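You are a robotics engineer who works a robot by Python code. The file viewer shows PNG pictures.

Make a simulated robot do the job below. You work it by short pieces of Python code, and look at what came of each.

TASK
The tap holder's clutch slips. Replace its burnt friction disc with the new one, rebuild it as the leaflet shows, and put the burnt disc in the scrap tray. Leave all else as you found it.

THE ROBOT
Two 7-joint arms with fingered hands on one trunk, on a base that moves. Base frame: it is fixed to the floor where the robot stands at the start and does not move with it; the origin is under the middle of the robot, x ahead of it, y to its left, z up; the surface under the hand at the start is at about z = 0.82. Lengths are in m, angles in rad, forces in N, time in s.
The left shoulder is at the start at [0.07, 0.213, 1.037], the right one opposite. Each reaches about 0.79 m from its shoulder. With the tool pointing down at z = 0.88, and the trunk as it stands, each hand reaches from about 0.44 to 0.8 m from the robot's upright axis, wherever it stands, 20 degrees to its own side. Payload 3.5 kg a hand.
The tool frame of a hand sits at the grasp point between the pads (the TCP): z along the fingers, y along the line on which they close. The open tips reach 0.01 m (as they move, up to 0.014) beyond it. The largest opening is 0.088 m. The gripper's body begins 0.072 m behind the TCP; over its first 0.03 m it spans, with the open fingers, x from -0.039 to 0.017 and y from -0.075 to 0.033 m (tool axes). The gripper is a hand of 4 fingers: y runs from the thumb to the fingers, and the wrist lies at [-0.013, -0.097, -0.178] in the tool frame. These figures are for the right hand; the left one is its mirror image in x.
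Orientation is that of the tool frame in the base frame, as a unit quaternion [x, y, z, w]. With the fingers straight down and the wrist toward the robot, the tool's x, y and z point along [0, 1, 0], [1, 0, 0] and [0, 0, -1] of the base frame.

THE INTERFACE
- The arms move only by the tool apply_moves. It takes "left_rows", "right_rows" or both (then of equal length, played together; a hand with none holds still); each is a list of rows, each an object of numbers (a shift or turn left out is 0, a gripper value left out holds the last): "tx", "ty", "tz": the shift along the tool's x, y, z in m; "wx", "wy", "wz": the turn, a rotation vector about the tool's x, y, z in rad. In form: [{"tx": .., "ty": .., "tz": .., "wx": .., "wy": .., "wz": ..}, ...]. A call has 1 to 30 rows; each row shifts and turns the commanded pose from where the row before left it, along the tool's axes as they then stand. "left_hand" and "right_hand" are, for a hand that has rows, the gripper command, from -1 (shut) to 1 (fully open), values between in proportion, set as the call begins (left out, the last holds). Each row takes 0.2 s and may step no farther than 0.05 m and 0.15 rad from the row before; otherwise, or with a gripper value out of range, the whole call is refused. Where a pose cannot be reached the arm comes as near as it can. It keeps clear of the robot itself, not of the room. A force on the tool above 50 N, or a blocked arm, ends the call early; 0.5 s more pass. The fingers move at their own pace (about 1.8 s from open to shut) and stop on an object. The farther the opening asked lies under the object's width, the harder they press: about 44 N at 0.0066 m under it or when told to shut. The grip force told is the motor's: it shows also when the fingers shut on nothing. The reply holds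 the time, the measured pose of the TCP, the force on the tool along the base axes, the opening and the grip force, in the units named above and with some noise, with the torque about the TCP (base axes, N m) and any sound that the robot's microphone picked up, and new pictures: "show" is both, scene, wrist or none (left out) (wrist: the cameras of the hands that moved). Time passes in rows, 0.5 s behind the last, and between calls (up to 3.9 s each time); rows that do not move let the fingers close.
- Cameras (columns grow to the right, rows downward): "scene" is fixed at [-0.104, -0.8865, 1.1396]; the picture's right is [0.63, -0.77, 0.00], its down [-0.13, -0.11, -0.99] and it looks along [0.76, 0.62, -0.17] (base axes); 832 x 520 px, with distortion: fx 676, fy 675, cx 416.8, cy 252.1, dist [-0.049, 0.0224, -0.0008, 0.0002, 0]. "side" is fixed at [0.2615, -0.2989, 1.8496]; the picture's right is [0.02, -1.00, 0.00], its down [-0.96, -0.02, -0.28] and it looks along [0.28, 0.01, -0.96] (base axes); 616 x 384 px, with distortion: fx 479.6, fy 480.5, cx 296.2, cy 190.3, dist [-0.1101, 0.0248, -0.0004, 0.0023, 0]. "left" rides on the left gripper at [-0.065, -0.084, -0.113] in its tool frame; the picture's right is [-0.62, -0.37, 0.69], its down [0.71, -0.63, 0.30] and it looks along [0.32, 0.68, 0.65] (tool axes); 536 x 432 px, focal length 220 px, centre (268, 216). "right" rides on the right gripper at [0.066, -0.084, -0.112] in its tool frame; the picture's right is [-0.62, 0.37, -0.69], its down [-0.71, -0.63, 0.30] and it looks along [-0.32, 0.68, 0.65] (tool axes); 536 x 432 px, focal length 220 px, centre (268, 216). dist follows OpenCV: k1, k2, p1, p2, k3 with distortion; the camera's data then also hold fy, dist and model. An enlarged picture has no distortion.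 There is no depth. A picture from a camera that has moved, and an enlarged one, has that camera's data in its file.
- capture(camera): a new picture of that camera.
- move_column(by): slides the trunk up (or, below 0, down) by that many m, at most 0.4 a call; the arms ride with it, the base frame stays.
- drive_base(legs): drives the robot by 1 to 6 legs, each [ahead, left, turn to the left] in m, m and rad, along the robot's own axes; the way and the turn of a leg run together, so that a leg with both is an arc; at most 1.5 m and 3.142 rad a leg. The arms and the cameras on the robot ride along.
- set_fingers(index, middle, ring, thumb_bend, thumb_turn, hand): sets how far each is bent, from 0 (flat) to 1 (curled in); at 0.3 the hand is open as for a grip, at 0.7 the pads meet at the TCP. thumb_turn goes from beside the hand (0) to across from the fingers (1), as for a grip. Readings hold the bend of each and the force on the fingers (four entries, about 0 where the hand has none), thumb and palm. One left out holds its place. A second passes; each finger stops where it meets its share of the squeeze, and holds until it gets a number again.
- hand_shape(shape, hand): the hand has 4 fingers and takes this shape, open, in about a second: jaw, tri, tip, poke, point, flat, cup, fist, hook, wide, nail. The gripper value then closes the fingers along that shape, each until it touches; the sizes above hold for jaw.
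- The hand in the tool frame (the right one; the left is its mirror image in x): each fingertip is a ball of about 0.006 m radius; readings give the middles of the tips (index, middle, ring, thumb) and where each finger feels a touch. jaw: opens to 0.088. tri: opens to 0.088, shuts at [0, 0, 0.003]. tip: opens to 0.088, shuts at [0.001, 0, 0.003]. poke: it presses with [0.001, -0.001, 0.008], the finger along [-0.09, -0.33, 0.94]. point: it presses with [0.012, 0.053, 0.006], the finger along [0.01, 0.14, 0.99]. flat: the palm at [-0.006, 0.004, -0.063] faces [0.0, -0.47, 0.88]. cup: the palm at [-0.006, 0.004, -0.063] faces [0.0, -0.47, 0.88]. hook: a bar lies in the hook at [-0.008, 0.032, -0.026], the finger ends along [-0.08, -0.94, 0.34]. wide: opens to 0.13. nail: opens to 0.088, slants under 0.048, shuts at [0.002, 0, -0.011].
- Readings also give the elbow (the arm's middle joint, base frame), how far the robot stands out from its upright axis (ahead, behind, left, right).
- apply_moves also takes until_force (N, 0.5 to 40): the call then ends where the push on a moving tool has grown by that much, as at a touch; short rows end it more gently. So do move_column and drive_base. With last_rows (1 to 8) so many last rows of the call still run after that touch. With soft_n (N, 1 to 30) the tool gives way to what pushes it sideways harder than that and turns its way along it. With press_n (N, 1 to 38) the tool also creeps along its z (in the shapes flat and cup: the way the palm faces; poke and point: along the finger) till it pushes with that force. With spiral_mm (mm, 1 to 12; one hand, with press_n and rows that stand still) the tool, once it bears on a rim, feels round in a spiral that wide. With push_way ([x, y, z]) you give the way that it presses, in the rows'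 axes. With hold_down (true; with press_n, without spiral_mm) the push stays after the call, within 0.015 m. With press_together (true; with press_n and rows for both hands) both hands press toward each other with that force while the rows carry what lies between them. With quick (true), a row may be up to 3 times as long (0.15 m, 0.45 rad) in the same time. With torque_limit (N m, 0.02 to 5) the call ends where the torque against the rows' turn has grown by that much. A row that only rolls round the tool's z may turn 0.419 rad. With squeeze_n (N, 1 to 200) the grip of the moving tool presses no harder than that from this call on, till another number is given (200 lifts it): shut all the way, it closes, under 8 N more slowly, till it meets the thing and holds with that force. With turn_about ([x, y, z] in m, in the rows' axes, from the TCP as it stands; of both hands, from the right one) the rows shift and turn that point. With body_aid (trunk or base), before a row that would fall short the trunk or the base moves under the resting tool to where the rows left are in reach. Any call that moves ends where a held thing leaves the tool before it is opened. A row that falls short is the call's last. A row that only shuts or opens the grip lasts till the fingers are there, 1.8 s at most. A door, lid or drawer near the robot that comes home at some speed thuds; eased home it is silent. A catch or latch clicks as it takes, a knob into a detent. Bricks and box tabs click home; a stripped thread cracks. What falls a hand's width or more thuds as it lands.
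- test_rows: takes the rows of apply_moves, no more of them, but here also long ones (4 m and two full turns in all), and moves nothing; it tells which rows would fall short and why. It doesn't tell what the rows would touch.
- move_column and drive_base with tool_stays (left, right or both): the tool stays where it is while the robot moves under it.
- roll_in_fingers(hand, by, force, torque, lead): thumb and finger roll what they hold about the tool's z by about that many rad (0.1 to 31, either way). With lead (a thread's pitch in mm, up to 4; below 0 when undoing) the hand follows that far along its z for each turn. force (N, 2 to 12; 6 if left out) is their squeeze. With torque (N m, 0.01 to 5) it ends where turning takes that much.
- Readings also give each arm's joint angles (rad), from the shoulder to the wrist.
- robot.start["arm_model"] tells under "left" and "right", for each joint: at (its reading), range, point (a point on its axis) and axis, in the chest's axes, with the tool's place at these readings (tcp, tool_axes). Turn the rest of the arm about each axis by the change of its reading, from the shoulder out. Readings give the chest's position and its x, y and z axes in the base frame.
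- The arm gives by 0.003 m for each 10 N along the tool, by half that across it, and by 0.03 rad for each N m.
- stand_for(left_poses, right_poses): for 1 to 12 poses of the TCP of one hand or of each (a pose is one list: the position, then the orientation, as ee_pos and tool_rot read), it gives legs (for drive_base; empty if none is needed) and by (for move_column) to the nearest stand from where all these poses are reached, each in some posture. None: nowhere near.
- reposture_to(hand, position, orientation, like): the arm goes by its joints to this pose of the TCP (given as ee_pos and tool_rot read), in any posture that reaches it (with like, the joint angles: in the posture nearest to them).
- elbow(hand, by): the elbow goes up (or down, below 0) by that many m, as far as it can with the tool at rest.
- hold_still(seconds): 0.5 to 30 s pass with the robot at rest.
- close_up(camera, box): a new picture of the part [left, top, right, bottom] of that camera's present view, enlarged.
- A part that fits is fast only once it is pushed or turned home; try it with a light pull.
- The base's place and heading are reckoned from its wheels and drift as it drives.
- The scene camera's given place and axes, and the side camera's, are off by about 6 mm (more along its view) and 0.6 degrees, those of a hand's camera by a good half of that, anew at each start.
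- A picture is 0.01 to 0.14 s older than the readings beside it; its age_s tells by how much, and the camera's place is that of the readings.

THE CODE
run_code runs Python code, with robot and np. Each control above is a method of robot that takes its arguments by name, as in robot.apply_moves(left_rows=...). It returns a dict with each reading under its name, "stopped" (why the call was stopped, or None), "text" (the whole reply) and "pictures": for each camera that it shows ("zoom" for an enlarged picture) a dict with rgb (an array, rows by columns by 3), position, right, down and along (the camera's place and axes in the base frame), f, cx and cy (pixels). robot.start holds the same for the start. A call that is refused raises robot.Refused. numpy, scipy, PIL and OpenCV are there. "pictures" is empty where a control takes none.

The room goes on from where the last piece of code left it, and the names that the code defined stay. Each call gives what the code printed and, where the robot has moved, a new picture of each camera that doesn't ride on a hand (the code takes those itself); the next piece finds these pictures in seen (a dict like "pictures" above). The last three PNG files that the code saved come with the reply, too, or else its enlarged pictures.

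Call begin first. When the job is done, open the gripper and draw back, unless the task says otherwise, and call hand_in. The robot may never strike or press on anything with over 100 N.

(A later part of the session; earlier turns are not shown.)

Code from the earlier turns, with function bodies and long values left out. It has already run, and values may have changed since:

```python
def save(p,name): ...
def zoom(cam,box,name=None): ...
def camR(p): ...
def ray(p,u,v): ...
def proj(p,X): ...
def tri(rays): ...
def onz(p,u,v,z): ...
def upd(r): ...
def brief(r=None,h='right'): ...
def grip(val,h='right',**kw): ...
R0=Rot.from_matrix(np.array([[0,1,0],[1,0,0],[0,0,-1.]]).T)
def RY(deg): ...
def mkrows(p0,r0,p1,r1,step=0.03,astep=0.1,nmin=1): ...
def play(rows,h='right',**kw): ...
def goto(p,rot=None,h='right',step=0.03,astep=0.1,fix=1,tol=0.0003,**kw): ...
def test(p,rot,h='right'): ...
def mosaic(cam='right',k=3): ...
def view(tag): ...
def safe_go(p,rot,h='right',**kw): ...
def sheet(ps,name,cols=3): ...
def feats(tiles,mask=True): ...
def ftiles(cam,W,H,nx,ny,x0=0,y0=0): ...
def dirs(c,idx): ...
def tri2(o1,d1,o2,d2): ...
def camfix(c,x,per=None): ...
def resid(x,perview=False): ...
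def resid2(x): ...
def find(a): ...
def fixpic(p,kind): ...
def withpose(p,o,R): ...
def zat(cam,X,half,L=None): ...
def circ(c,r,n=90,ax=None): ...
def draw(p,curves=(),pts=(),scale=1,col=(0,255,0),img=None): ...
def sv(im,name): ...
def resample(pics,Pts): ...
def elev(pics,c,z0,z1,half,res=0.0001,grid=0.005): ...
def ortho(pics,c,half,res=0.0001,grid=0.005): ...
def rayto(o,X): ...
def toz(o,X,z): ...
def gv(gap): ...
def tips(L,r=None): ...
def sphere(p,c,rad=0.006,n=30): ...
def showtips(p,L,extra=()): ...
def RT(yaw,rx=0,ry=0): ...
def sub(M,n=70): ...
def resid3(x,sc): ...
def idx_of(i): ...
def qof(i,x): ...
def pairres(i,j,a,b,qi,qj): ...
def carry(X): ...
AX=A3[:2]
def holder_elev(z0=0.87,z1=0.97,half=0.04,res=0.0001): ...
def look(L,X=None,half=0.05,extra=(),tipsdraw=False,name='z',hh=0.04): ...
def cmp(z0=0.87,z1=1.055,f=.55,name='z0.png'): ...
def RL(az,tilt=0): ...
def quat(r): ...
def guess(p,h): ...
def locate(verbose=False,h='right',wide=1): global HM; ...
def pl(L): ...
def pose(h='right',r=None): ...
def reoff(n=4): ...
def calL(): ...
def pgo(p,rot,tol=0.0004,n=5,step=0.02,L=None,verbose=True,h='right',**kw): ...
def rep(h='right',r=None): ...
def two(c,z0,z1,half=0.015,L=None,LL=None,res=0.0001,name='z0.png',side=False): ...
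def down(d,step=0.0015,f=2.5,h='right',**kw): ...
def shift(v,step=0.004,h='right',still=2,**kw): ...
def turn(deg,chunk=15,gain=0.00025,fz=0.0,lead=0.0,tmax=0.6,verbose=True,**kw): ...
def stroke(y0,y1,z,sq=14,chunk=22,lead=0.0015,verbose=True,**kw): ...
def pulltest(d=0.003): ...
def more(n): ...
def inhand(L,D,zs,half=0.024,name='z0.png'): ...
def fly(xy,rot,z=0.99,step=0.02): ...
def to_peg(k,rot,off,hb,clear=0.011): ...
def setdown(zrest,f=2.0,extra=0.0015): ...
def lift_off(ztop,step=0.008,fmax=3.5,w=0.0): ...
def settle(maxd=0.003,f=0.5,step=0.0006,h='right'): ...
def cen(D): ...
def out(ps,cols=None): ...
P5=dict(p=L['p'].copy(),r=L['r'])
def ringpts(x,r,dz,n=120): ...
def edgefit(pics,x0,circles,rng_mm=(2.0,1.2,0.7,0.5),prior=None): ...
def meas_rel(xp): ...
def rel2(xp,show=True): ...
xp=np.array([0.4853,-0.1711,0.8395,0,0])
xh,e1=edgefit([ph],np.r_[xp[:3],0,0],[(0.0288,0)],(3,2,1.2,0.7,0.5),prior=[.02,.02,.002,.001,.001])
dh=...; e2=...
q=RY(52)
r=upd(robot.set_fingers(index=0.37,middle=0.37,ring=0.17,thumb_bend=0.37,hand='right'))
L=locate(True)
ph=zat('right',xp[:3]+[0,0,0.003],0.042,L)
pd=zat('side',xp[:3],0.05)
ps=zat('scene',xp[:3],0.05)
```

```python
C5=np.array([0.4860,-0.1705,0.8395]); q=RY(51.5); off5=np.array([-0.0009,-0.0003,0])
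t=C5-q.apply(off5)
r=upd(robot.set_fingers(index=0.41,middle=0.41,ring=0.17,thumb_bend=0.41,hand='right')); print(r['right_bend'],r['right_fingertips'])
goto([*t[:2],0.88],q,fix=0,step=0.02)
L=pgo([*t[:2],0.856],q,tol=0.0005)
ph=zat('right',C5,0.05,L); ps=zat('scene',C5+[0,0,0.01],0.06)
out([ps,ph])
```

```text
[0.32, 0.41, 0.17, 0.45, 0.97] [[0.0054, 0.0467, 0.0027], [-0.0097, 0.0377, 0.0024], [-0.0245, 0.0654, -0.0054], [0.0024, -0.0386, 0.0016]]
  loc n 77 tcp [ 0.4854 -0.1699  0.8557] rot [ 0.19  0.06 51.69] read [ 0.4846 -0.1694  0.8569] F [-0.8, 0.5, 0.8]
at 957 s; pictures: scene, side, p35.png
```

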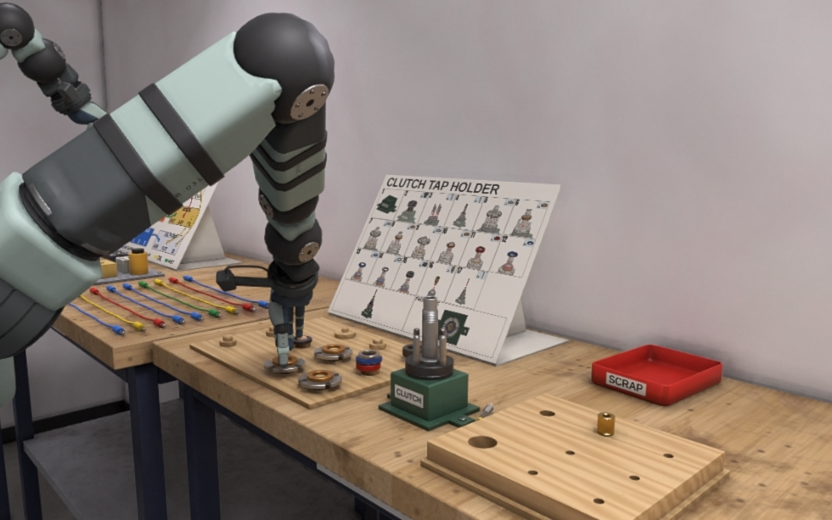

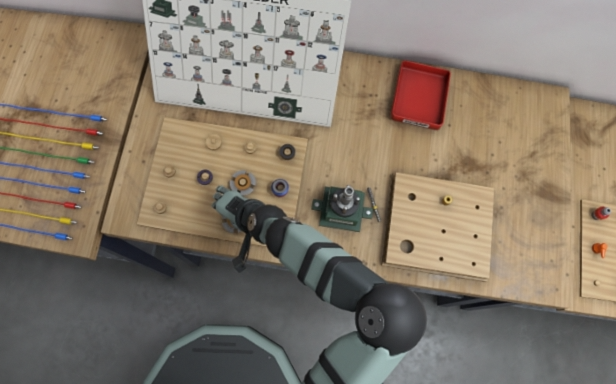

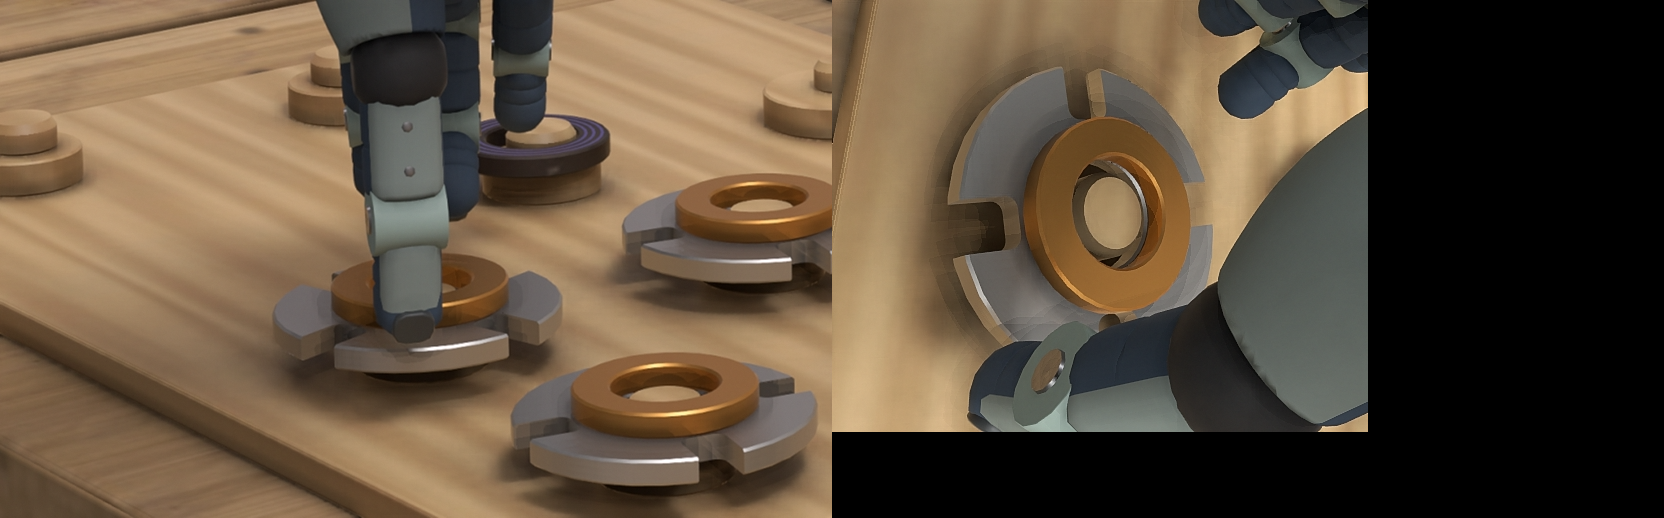

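```python
r=upd(robot.hold_still(seconds=0.5)); print(r['right_bend'],r['right_fingertips'],r['right_finger forces'])
shift([0,0,0.015],step=0.005)
r=upd(robot.set_fingers(index=0.45,hand='right')); print(r['right_bend'],r['right_fingertips'],r['right_finger forces'])
print(r['text'])
```

```text
[0.41, 0.41, 0.17, 0.45, 0.97] [[0.0049, 0.0378, 0.0032], [-0.0097, 0.0377, 0.0024], [-0.0245, 0.0654, -0.0054], [0.0024, -0.0386, 0.0016]] [0.0, 0.0, 0.0, 0.1, 0.0, 0.0]
[0.45, 0.41, 0.17, 0.44, 0.97] [[0.0063, 0.0324, 0.0025], [-0.0097, 0.0377, 0.0024], [-0.0245, 0.0654, -0.0054], [0.0024, -0.0386, 0.0016]] [0.1, 0.0, 0.0, 0.0, 0.1, 0.1]
time: 959.0
left_ee_pos: [0.4695, 0.2667, 1.1003]
left_tool_rot: [0.709, 0.705, 0.002, 0.0]
left_ft_force: [-0.4, -0.1, 0.3]
left_mean force: [0.01, -0.07, -0.09]
left_ft_torque: [-0.03, -0.02, -0.01]
left_finger_gap: 0.0575
left_gripper_force: 0.0
left_shape: tip
left_bend: [0.44, 0.93, 0.95, 0.44, 0.99]
left_finger forces: [0.0, 0.0, 0.1, 0.0, 0.0, 0.0]
left_fingertips: [[-0.0015, 0.0337, 0.0045], [0.0062, -0.0029, -0.0402], [0.0209, -0.0059, -0.0472], [-0.0006, -0.0348, 0.003]]
left_joint angles: [2.887, 0.93, 0.908, 1.677, 1.428, -0.363, -0.934]
left_elbow: [0.1429, 0.3605, 1.2186]
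right_ee_pos: [0.4843, -0.1713, 0.8707]
right_tool_rot: [0.328, 0.945, 0.001, -0.001]
right_ft_force: [0.1, 0.1, -0.2]
right_mean force: [-0.12, 0.24, -0.31]
right_ft_torque: [0.02, 0.0, 0.02]
right_finger_gap: 0.0574
right_gripper_force: 0.1
right_shape: fingers
right_bend: [0.45, 0.41, 0.17, 0.44, 0.97]
right_finger forces: [0.1, 0.0, 0.0, 0.0, 0.1, 0.1]
right_fingertips: [[0.0063, 0.0324, 0.0025], [-0.0097, 0.0377, 0.0024], [-0.0245, 0.0654, -0.0054], [0.0024, -0.0386, 0.0016]]
right_joint angles: [2.433, 0.546, 0.6, 2.046, 0.281, -0.138, -0.993]
right_elbow: [0.2651, -0.4294, 1.2171]
trunk travel left (down, up): [-0.599, 0.241]
robot x, y, heading: [0.0091, -0.0804, 0.0]
stands out: [0.544, 0.265, 0.513, 0.425]
chest position: [0.0124, -0.0758, 1.0353]
chest axes: [[1.0, -0.0003, -0.0026], [0.0003, 1.0, -0.0006], [0.0026, 0.0006, 1.0]]
at 959 s; pictures: scene, side
```

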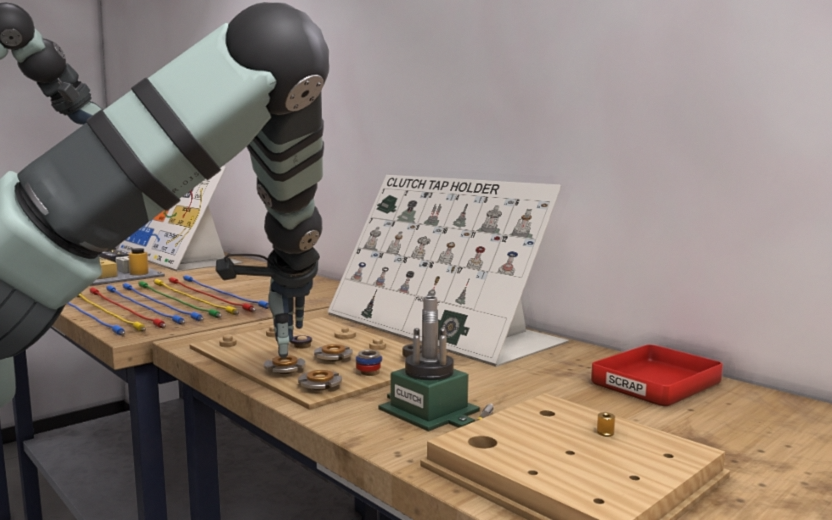

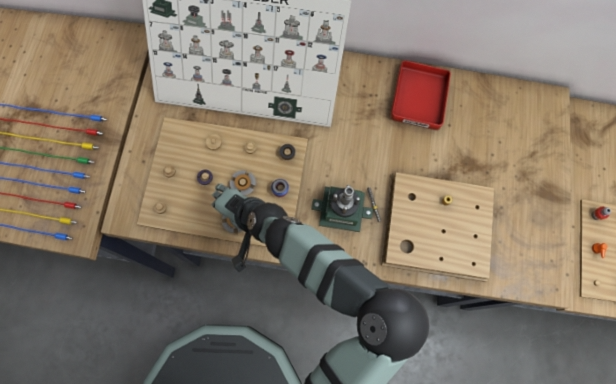

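```python
r=upd(robot.set_fingers(index=0.41,hand='right')); r=upd(robot.hold_still(seconds=0.5)); print(r['right_bend'],r['right_fingertips'])
play([{}],squeeze_n=12)
L=pgo([*t[:2],0.853],q,tol=0.0005,step=0.01)
L=pgo([*t[:2],0.8418],q,tol=0.0005,step=0.003,L=L,until_force=3); rep()
ph=zat('right',C5,0.05,L); ps=zat('scene',C5+[0,0,0.01],0.06)
out([elev([ps],C5,0.825,0.865,0.04),ph])
```

```text
[0.42, 0.41, 0.17, 0.45, 0.97] [[0.0047, 0.0373, 0.0026], [-0.0097, 0.0377, 0.0024], [-0.0245, 0.0654, -0.0054], [0.0024, -0.0386, 0.0016]]
  loc n 76 tcp [ 0.4858 -0.1698  0.853 ] rot [ 0.23 -0.15 51.62] read [ 0.4863 -0.1712  0.8541] F [-0.8, -0.2, 0.4]
  loc n 46 tcp [ 0.4851 -0.1704  0.8424] rot [-0.18  0.25 51.45] read [ 0.4847 -0.1713  0.8429] F [0.2, -0.7, -0.3]
  r stop=None pos=[ 0.4847 -0.1713  0.8429] F=[0.2, -0.7, -0.3] T=[0.0, -0.01, 0.03] gap=0.0612 gf=0.1 ff=[0.1, 0.0, 0.0, 0.0, 0.1, 0.1]
     touch None ["right joints allow a turn about the tool's z of: [2.443, -2.793]"]
at 968 s; pictures: scene, side, p36.png
```

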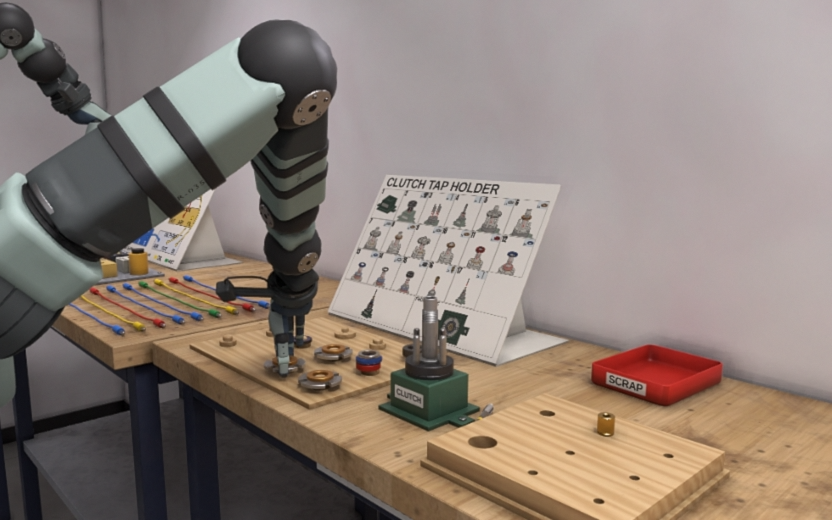

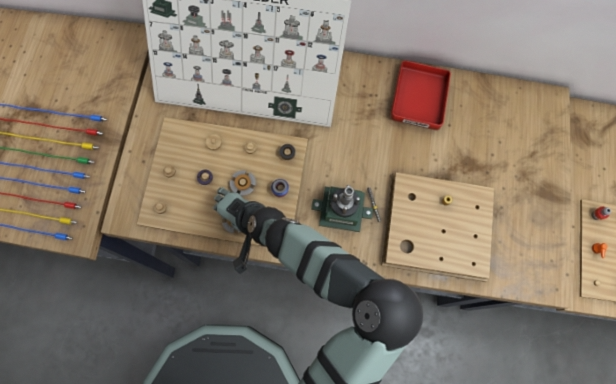

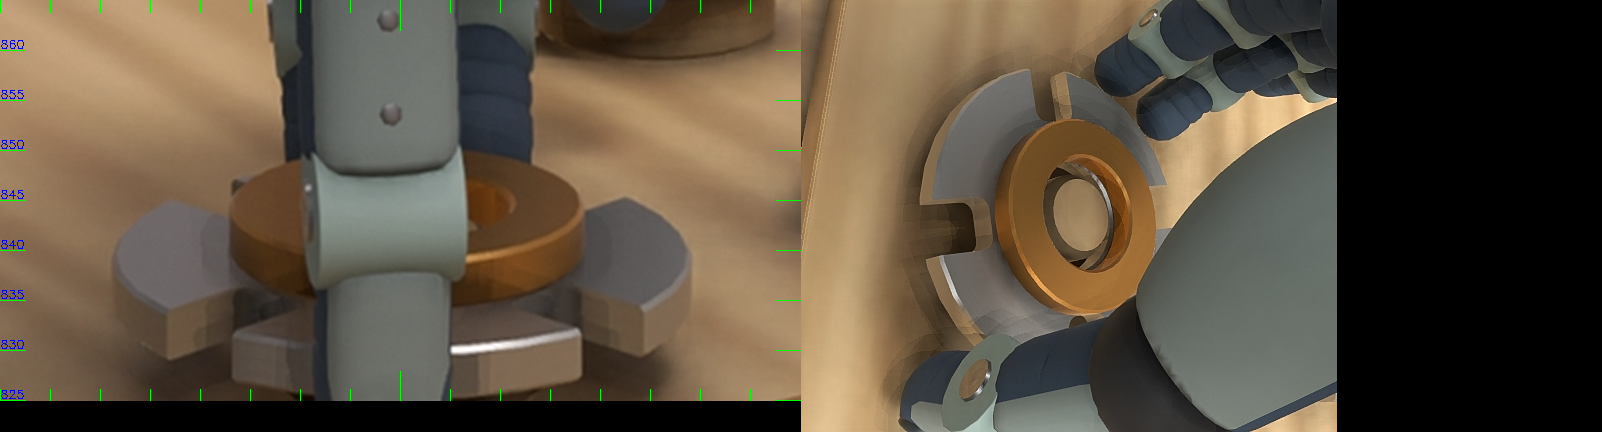

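```python
L=pgo([*t[:2],0.8411],q,tol=0.0005,step=0.002,until_force=3); 
r=upd(robot.set_fingers(index=0.53,middle=0.53,thumb_bend=0.53,hand='right')); r=upd(robot.hold_still(seconds=1.0)); rep(); print(r['right_bend'],r['right_fingertips'])
L=locate(True)
ph=zat('right',C5,0.05,L); ps=zat('scene',C5+[0,0,0.01],0.06)
out([elev([ps],C5,0.825,0.865,0.04),ph])
```

```text
loc n 44 tcp [ 0.4852 -0.1697  0.8411] rot [ 0.04 -0.07 51.34] read [ 0.4857 -0.1695  0.8414] F [-0.2, -0.9, 0.7]
  r stop=None pos=[ 0.4855 -0.1697  0.8416] F=[-0.44, -0.34, 0.44] T=[0.0, 0.01, 0.03] gap=0.0494 gf=9.7 ff=[5.3, 4.1, 0.0, 0.0, 10.2, 0.1]
     touch [[0.0044, 0.03, 0.0025], [-0.0096, 0.0287, 0.0036], None, [0.0039, -0.0264, 0.0026]] []
[0.45, 0.45, 0.17, 0.51, 0.97] [[0.005, 0.0338, 0.0031], [-0.0112, 0.033, 0.004], [-0.0245, 0.0654, -0.0054], [0.0039, -0.03, 0.0029]]
  loc n 51 tcp [ 0.485  -0.17    0.8412] rot [-0.02 -0.01 51.39] read [ 0.4855 -0.1697  0.8416] F [-0.44, -0.34, 0.44]
at 973 s; pictures: scene, side, p37.png
```

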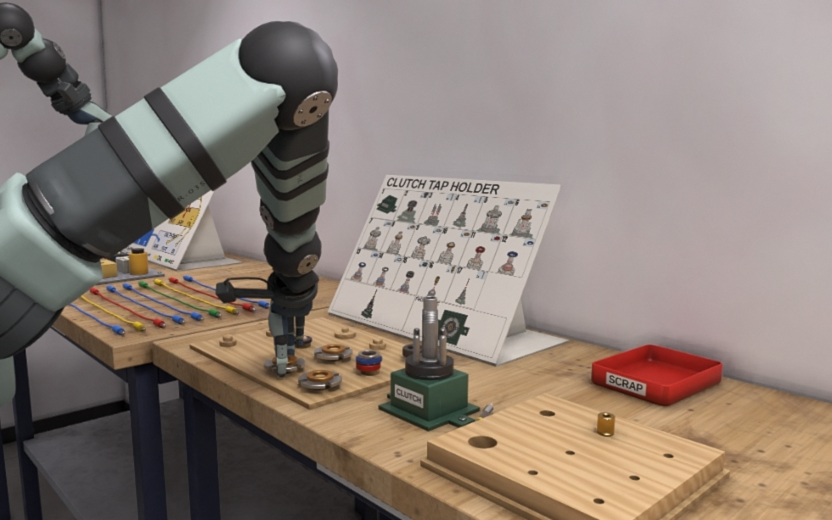

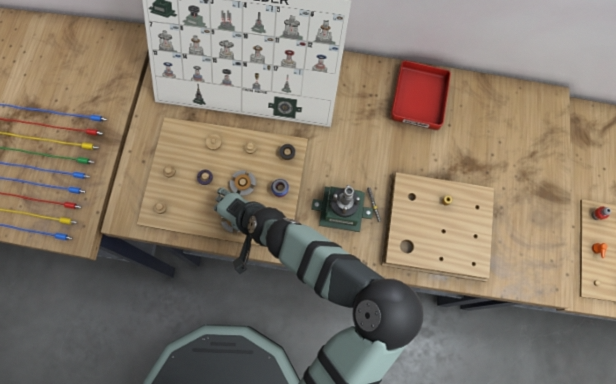

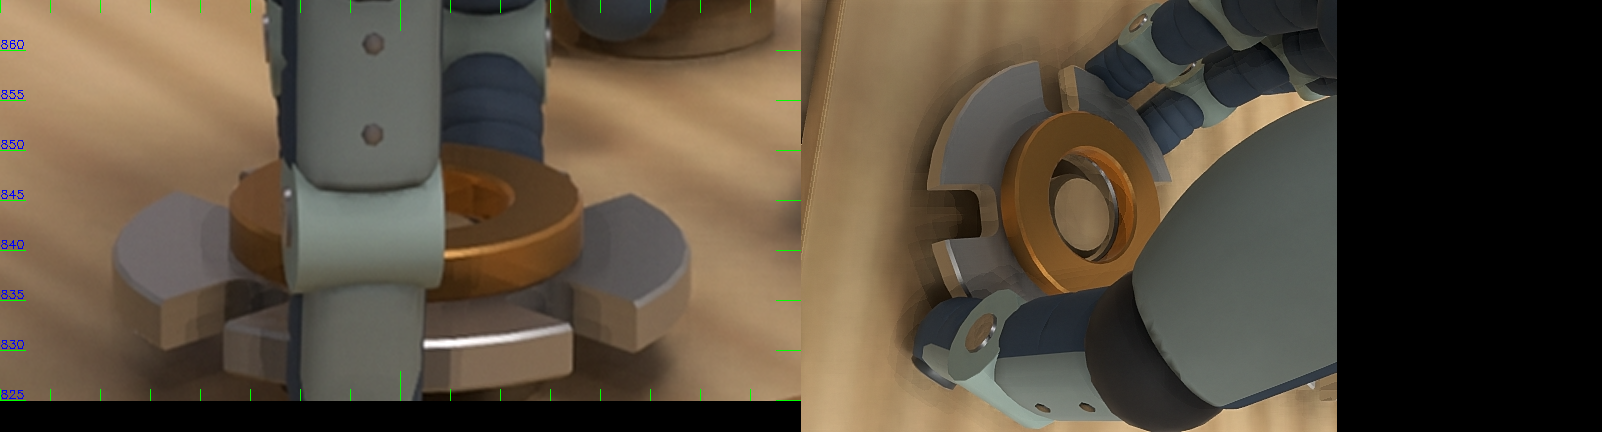

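```python
shift([0,0,0.010],step=0.002); rep()
shift([0,0,0.05],step=0.008); rep()
def inhand(guess_t,L=None,show=True,disc=True):
    L=L or locate(True); c=L['p']+L['r'].apply(guess_t)
    ph,ps=zat('right',c,0.042,L),zat('scene',c,0.05)
    x,e=edgefit([ph,ps],np.r_[c,0,0],[(0.0288,0)],(2.0,1.2,0.7,0.5),prior=[.005,.005,.003,.05,.05])
    d,e2=edgefit([ph,ps],np.r_[x[:3]+[0,0,0.005],x[3:]],[(0.0175,0)],(1.2,0.7,0.5),prior=[.003,.003,.0003,.01,.01])
    T=L['r'].inv().apply(x[:3]-L['p']); Td=L['r'].inv().apply(d[:3]-L['p'])
    print('plate',x,'e',round(e,2),'tool',T*1000,'disc tool',Td*1000,'tilt deg',np.degrees(x[3:]))
    if show: out([draw(ps,[ringpts(x,0.0288,0,60),ringpts(d,0.0175,0,60)]),ortho([ph],x[:3],0.034)])
    return T,Td,x,ph
T5,Td5,x,ph=inhand([-0.0009,0.0015,0.0015])
```

```text
r stop=None pos=[ 0.4855 -0.1683  0.8502] F=[0.26, 0.1, -0.46] T=[0.01, 0.03, 0.01] gap=0.0494 gf=10.0 ff=[5.5, 4.2, 0.0, 0.1, 9.8, 0.0]
     touch [[0.0049, 0.0297, 0.0032], [-0.0102, 0.0297, 0.0044], None, [0.0042, -0.0259, 0.0036]] ["right joints allow a turn about the tool's z of: [2.443, -2.793]"]
  r stop=None pos=[ 0.4843 -0.1694  0.903 ] F=[-0.17, -0.17, -0.66] T=[0.0, -0.01, 0.01] gap=0.0494 gf=9.4 ff=[5.4, 4.1, 0.0, 0.1, 9.8, 0.0]
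     touch [[0.0051, 0.03, 0.003], [-0.01, 0.0305, 0.0044], None, [0.0038, -0.0262, 0.0031]] ["right joints allow a turn about the tool's z of: [2.094, -2.793]"]
  loc n 176 tcp [ 0.4861 -0.1695  0.9015] rot [ 0.04 -0.01 51.45] read [ 0.4843 -0.1694  0.903 ] F [-0.17, -0.17, -0.66]
plate [ 0.4883 -0.1682  0.8996  0.0193  0.021 ] e 0.1 tool [-0.8578  2.3674  1.9526] disc tool [-1.4673  2.3898 -2.8484] tilt deg [1.1068 1.2035]
at 976 s; pictures: scene, side, p38.png
```

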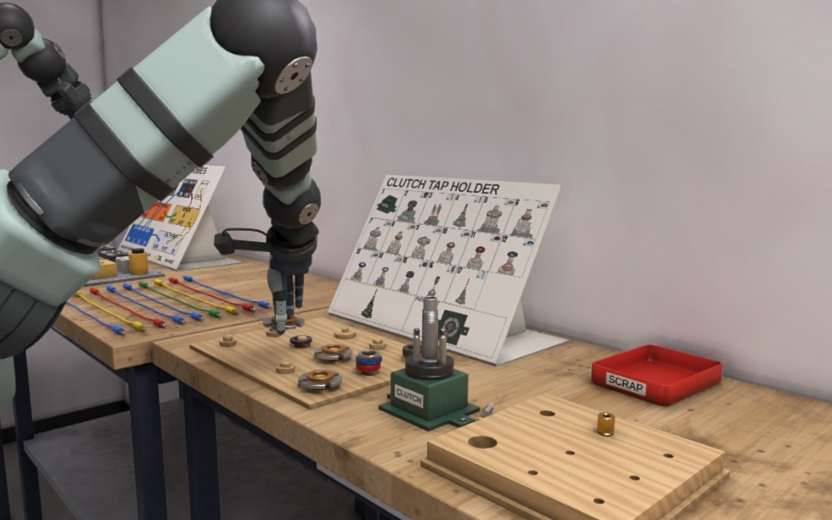

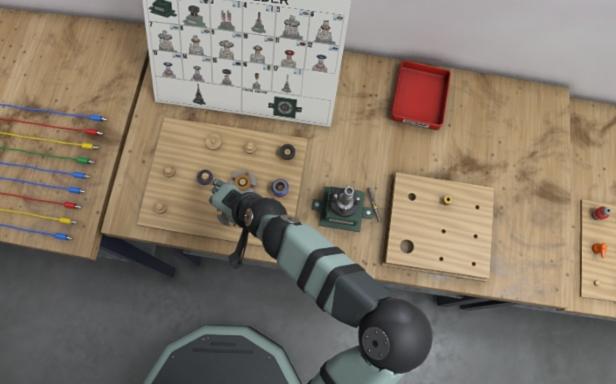

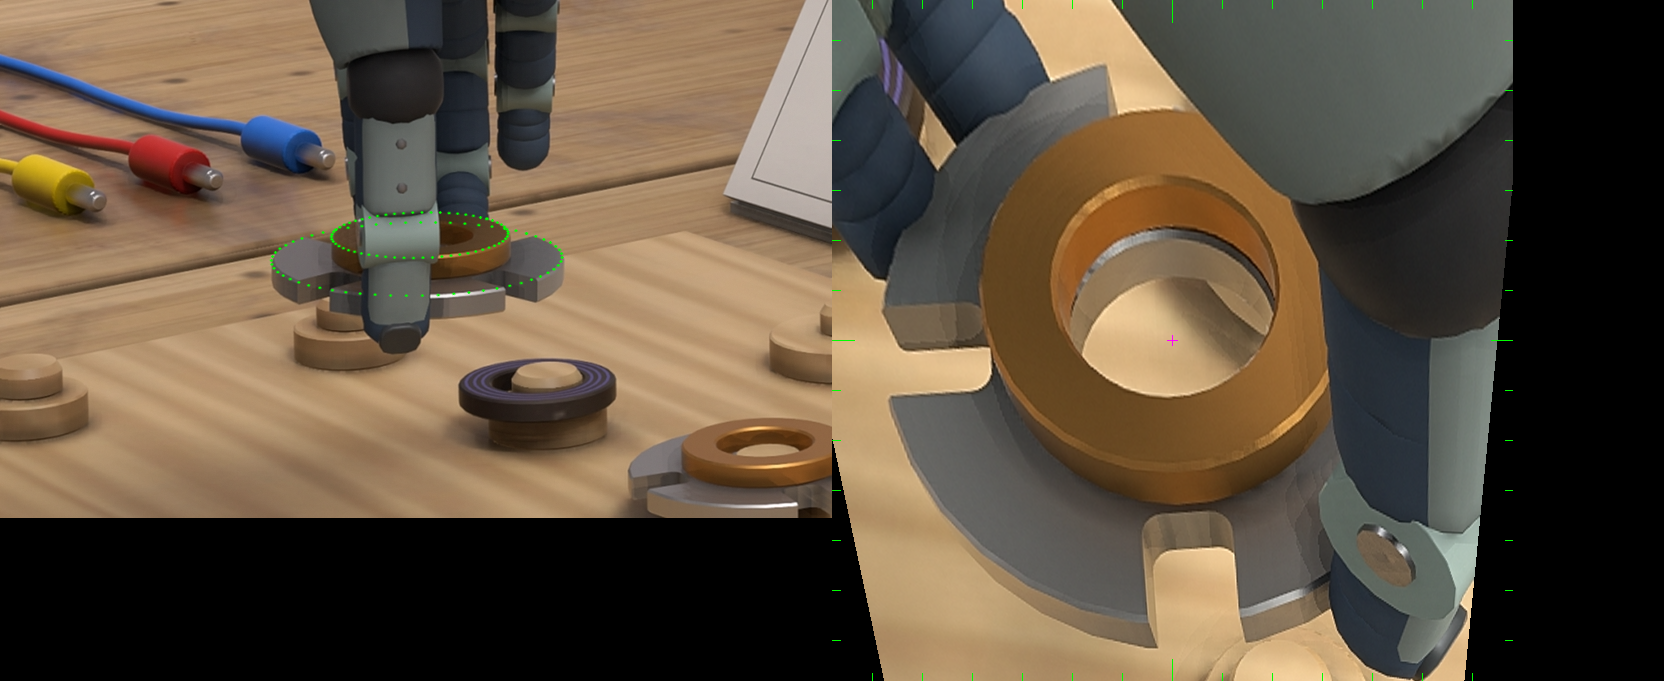

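```python
goto([0.486,-0.17,1.0],fix=0,step=0.012)
pd=zat('side',[*AX,0.92],0.05); ps=zat('scene',[*AX,0.92],0.062)
PINV=[pd,ps]
o1=ortho([pd],[*AX,0.92],0.034); o2=ortho([pd],[*AX,0.9627],0.034)
out([o1,o2,elev([ps],AX,0.88,0.97,0.035)])
rep()
```

```text
r stop=None pos=[ 0.4879 -0.168   0.9982] F=[0.2, 0.3, -0.8] T=[0.01, -0.05, 0.0] gap=0.0494 gf=9.5 ff=[5.4, 4.3, 0.0, 0.0, 9.7, 0.0]
     touch [[0.0054, 0.0306, 0.002], [-0.0106, 0.0301, 0.004], None, [0.0038, -0.0262, 0.0028]] ["right joints allow a turn about the tool's z of: [2.094, -3.142]"]
at 978 s; pictures: scene, side, p39.png
```

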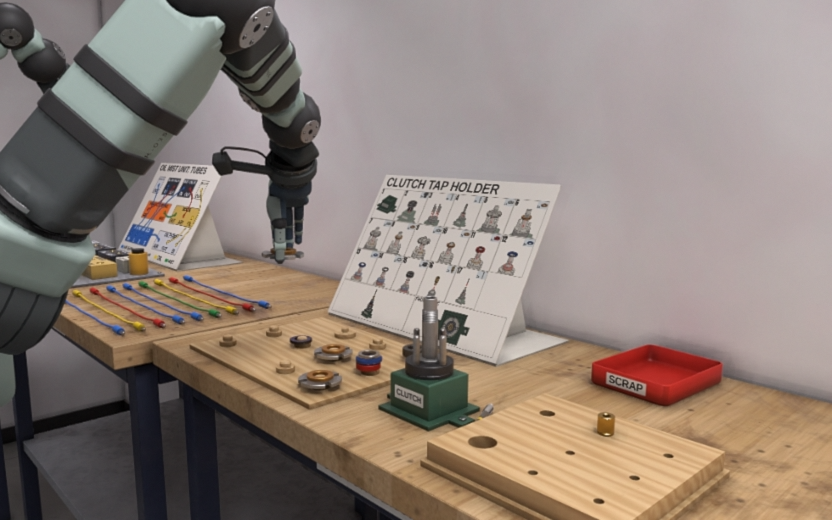

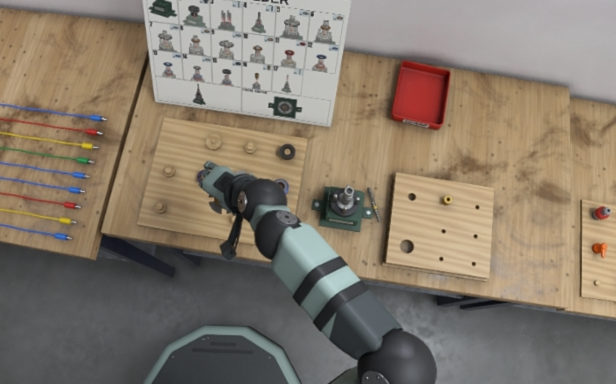

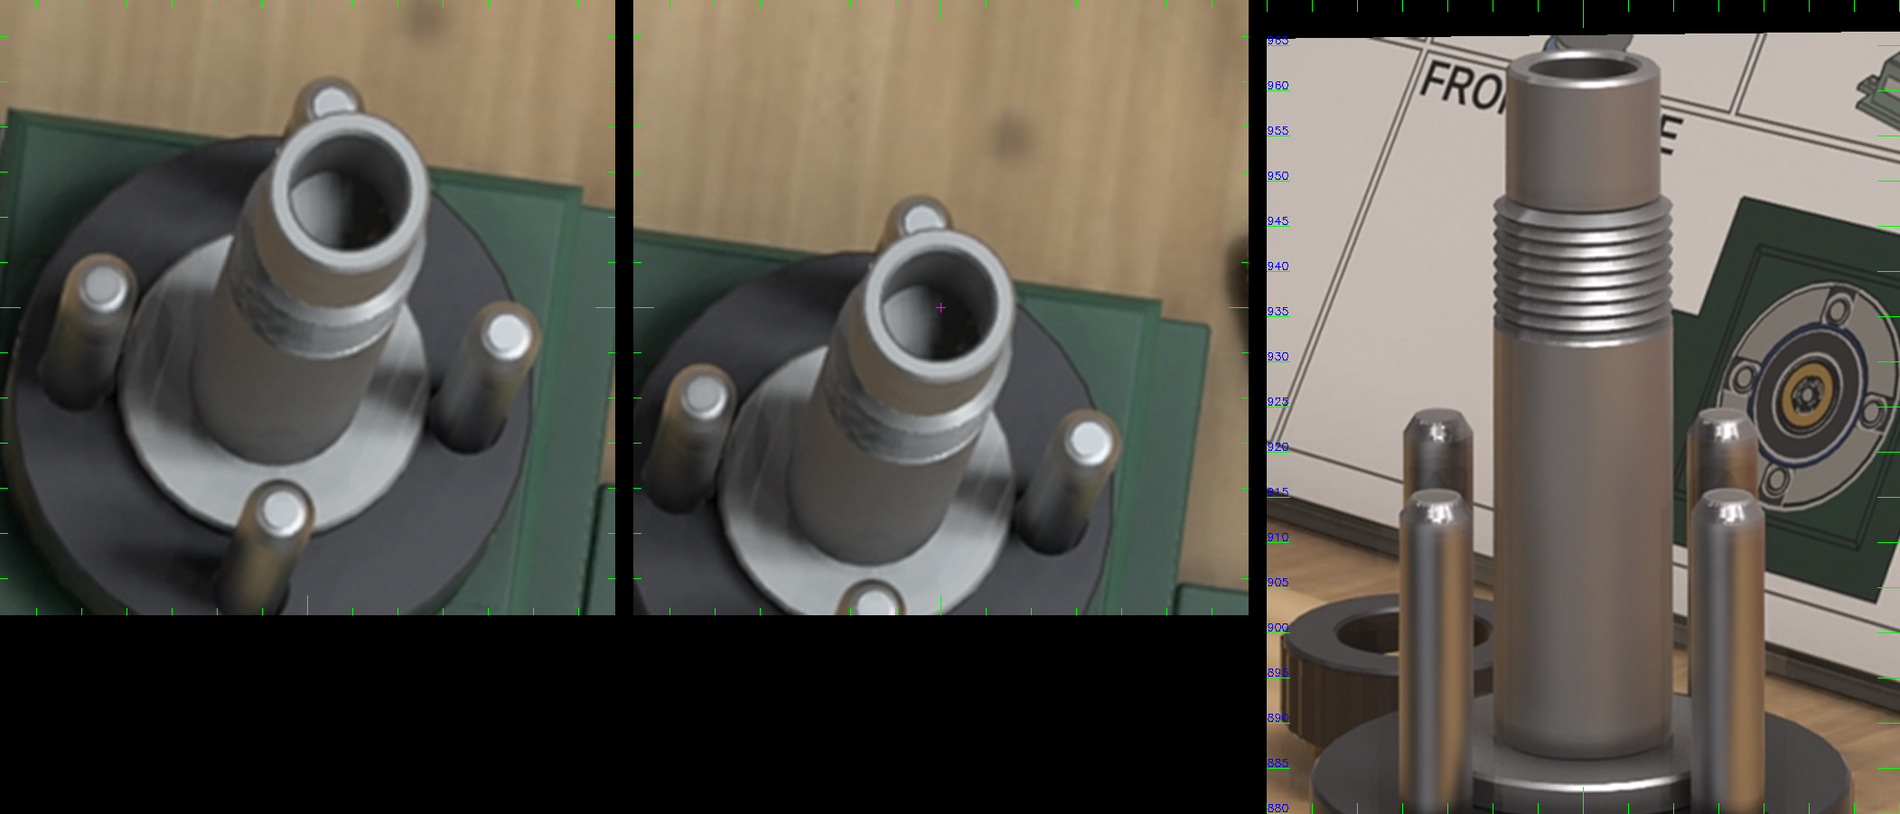

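```python
q=RT(-49.2,0.1,-1.6)
def tgt(T,q,z,ax=None): 
    ax=AX if ax is None else ax
    return np.r_[ax[:2],z]-q.apply(T)     # z: height of the part's reference point
t=tgt(T5,q,0.995)
safe_go(t,q,fix=0,step=0.012,astep=0.07); rep()
L=pgo(tgt(T5,q,0.976),q,tol=0.0004,step=0.006)
T5b,Td5b,x,ph=inhand(T5,L)
```

```text
r stop=None pos=[ 0.5177 -0.4045  0.9976] F=[-0.6, -0.1, -1.8] T=[0.01, 0.0, -0.01] gap=0.0488 gf=9.7 ff=[5.4, 4.2, 0.0, 0.0, 9.8, 0.0]
     touch [[0.0052, 0.0297, 0.0035], [-0.009, 0.0299, 0.0034], None, [0.004, -0.0259, 0.0033]] ["right joints allow a turn about the tool's z of: [1.745, -3.142]"]
  loc n 639 tcp [ 0.52   -0.4005  0.977 ] rot [ -1.9    0.01 -49.1 ] read [ 0.5202 -0.4009  0.9789] F [0.0, -0.1, -0.3]
plate [ 0.5202 -0.403   0.9755  0.0132 -0.0075] e 0.08 tool [-1.4244  2.0274  1.5344] disc tool [-2.0517  2.6025 -2.8667] tilt deg [ 0.7544 -0.4274]
at 988 s; pictures: scene, side, p40.png
```

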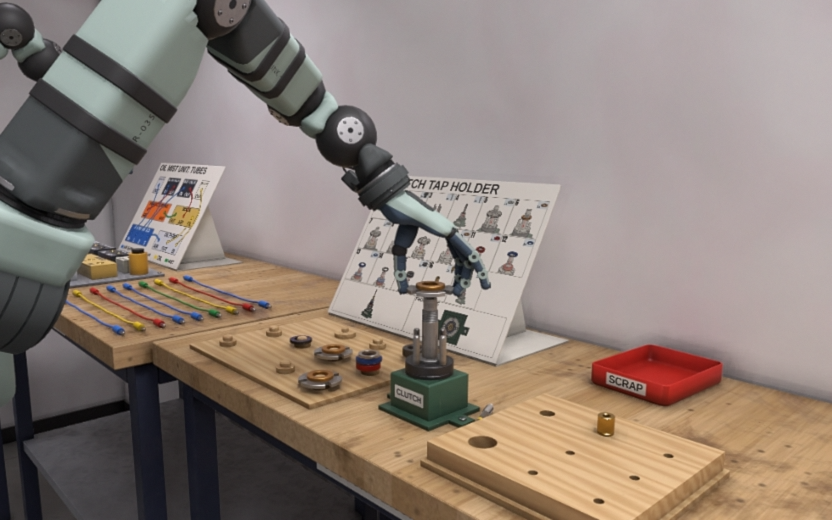

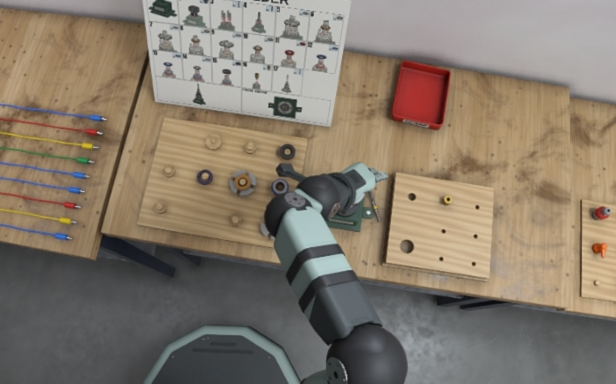

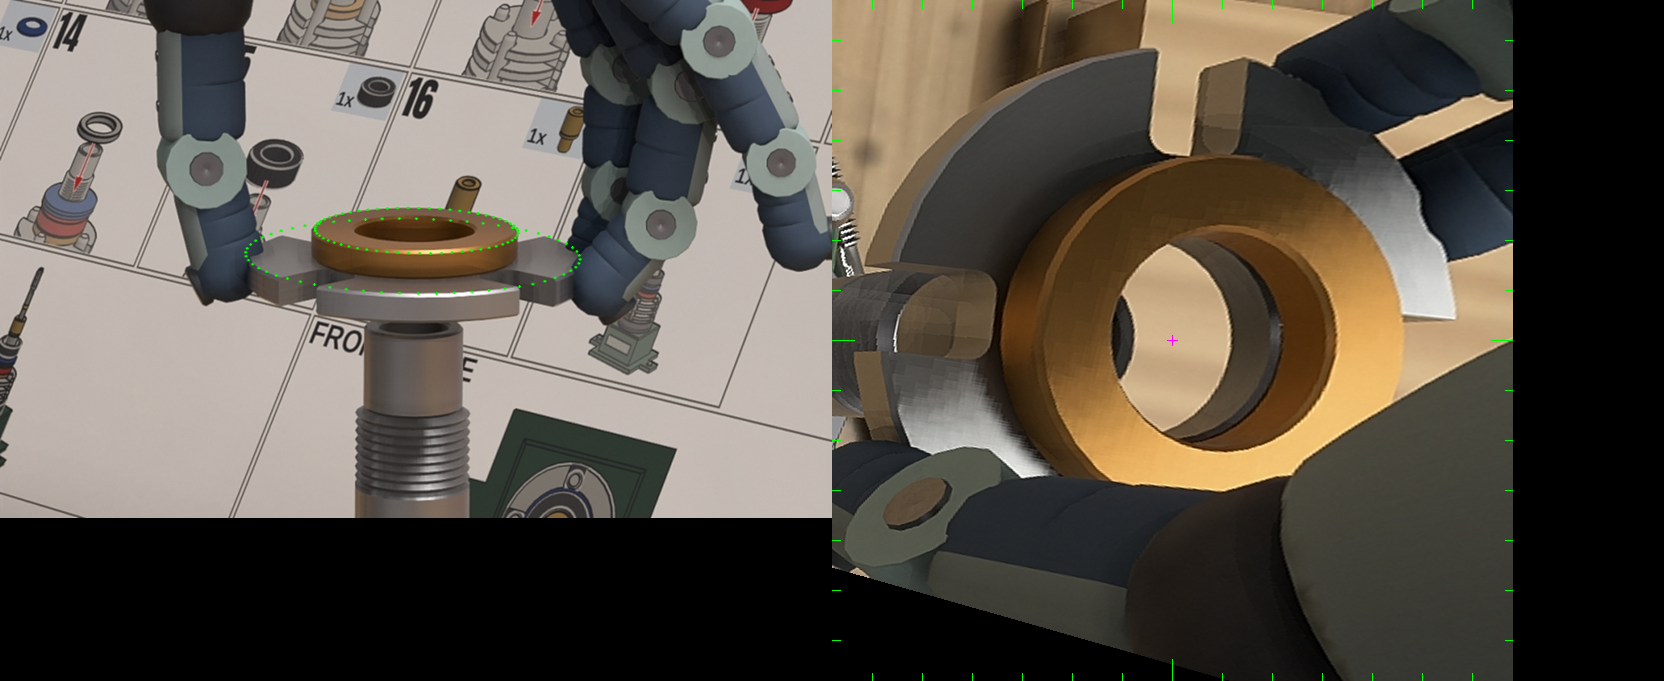

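```python
T5=np.array([-0.0012,0.0021,0.0017]); q=RT(-49.2,0.1,-2.1)
def descend(T,q,zs,fmax=2.0,f0=None,ax=None,tol=0.0005,show=False,step=0.002,until=3.0,h='right'):
    """zs: heights of the part's reference point"""
    L=locate(h=h)
    if f0 is None: f0=np.array(play([{}]*5,h)[h+'_mean force'])
    for z in zs:
        t=tgt(T,q,z,ax); e=t-L['p']
        e[:2]*=0.8
        r=play(mkrows(L['p'],L['r'],L['p']+e,q,step,0.05),h,until_force=until); st=r['stopped']
        r=play([{}]*4,h); L=locate(h=h); F=np.array(r[h+'_mean force'])-f0
        c=L['p']+L['r'].apply(T)
        print(f"  z {c[2]:.4f} off {(c[:2]-(AX if ax is None else ax)[:2])*1000} yaw {np.degrees((L['r']*R0.inv()).as_euler('xyz')[2]):.1f} n {L['n']} dF {F} ff {r[h+'_finger forces']}",[l for l in r['text'].split('\n') if 'heard' in l])
        if st or np.linalg.norm(F)>fmax: print('  halt'); return False,L
    return True,L
F0=np.array(upd(robot.hold_still(seconds=1.0))['right_mean force']); print(F0)
ok,L=descend(T5,q,[0.971,0.966,0.961,0.957,0.955],f0=F0)
out([holder_elev(0.93,0.98,0.045),zat('right',[*AX,0.955],0.04,L)])
```

```text
[ 0.02 -0.17 -1.07]
  z 0.9709 off [1.29  0.193] yaw -49.6 n 597 dF [-0.46  0.22  0.06] ff [5.4, 4.2, 0.0, 0.0, 9.7, 0.1] []
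  z 0.9654 off [-0.6677 -0.654 ] yaw -49.1 n 595 dF [0.13 0.25 0.36] ff [5.4, 4.2, 0.0, 0.0, 9.7, 0.1] []
  z 0.9615 off [-0.4681 -0.226 ] yaw -49.1 n 521 dF [-0.15 -0.05 -0.03] ff [5.4, 4.2, 0.0, 0.1, 9.7, 0.0] []
  z 0.9573 off [0.4133 1.0465] yaw -49.1 n 591 dF [-0.15  0.53  0.04] ff [5.5, 4.2, 0.0, 0.0, 9.7, 0.1] []
  z 0.9545 off [ 0.4338 -0.3177] yaw -49.1 n 541 dF [ 0.15  0.26 -0.17] ff [5.4, 4.1, 0.0, 0.0, 9.7, 0.0] []
at 998 s; pictures: scene, side, p41.png
```

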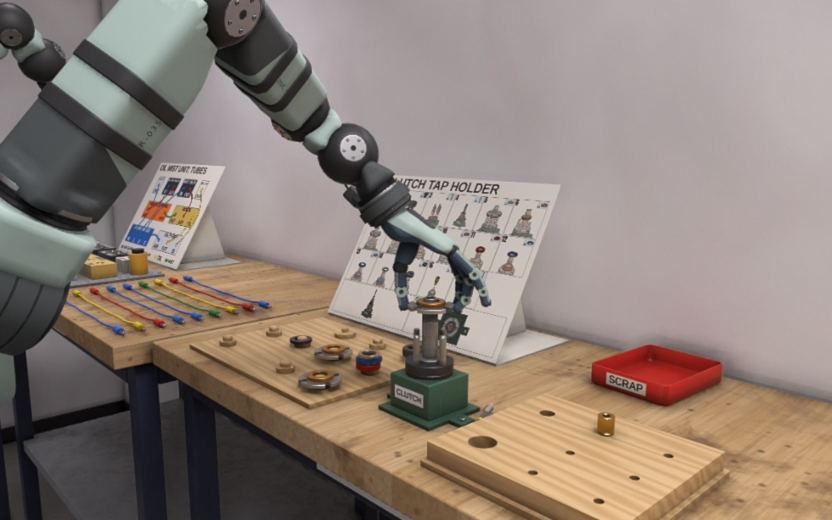

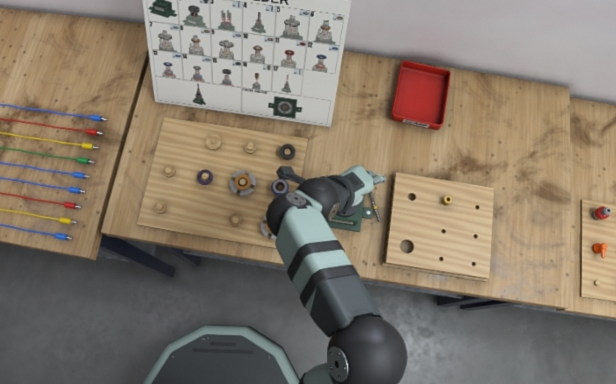

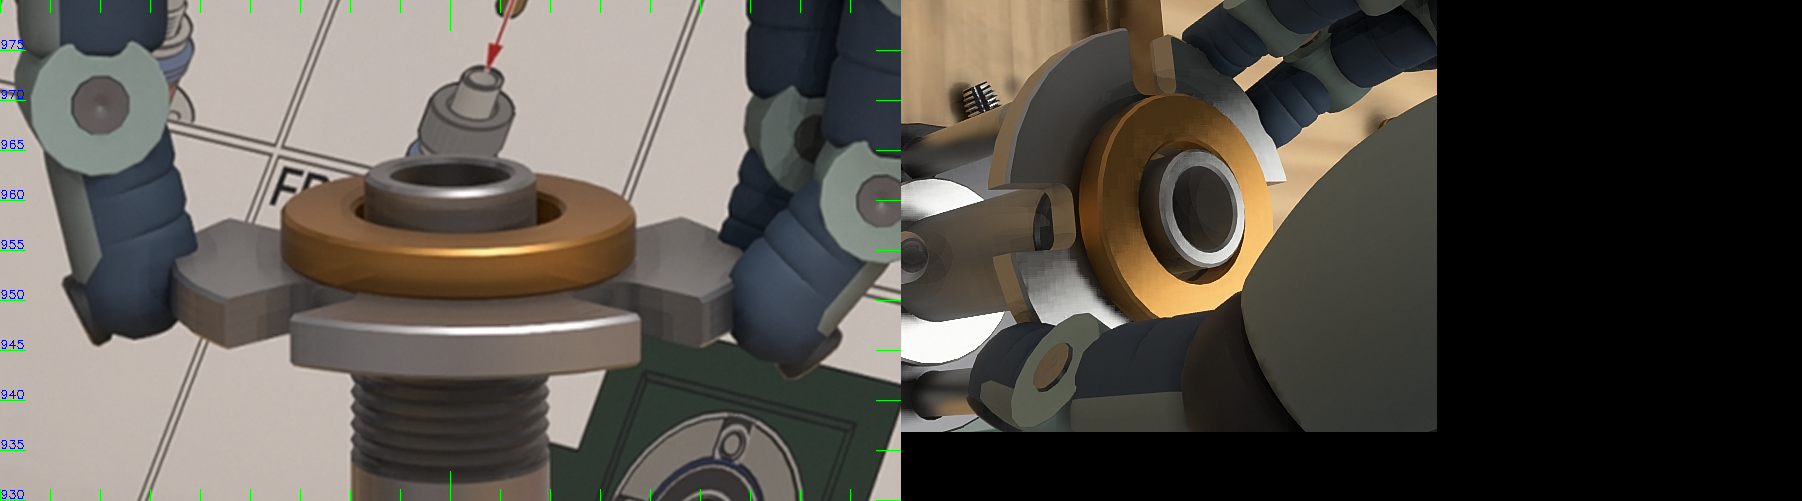

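```python
T5=np.array([-0.0012,0.0023,0.0019])
ok,L=descend(T5,q,[0.9525,0.950,0.9475,0.945,0.942,0.938,0.933,0.928],f0=F0,step=0.0015)
out([holder_elev(0.90,0.96,0.045),zat('right',[*AX,0.925],0.04,L)])
```

```text
z 0.9527 off [ 0.0553 -0.7394] yaw -49.6 n 469 dF [-0.35 -0.08  0.01] ff [5.4, 4.1, 0.1, 0.1, 9.7, 0.1] []
  z 0.9505 off [ 0.1607 -0.1591] yaw -49.1 n 560 dF [0.08 0.21 0.3 ] ff [5.3, 4.2, 0.1, 0.1, 9.6, 0.0] []
  z 0.9484 off [-0.3975 -0.1217] yaw -49.1 n 571 dF [0.11 0.22 0.07] ff [5.5, 4.1, 0.0, 0.0, 9.7, 0.0] []
  z 0.9442 off [-0.273   1.0242] yaw -49.1 n 532 dF [ 0.31 -0.14  0.38] ff [5.5, 4.3, 0.0, 0.1, 9.4, 0.1] []
  z 0.9424 off [ 0.2286 -0.0056] yaw -49.1 n 526 dF [-0.05 -0.1  -0.12] ff [5.4, 4.2, 0.1, 0.1, 9.6, 0.0] []
  z 0.9368 off [-0.3531  0.0502] yaw -49.6 n 523 dF [-0.22  0.03  0.02] ff [5.3, 4.1, 0.0, 0.0, 9.7, 0.1] []
  z 0.9337 off [-0.4743 -0.5814] yaw -49.1 n 546 dF [0.43 0.69 0.55] ff [5.3, 4.0, 0.0, 0.1, 9.9, 0.1] []
  z 0.9276 off [-0.4745  0.1863] yaw -49.1 n 537 dF [ 0.2  -0.11 -0.02] ff [5.3, 4.3, 0.0, 0.1, 9.6, 0.0] []
at 1013 s; pictures: scene, side, p42.png
```

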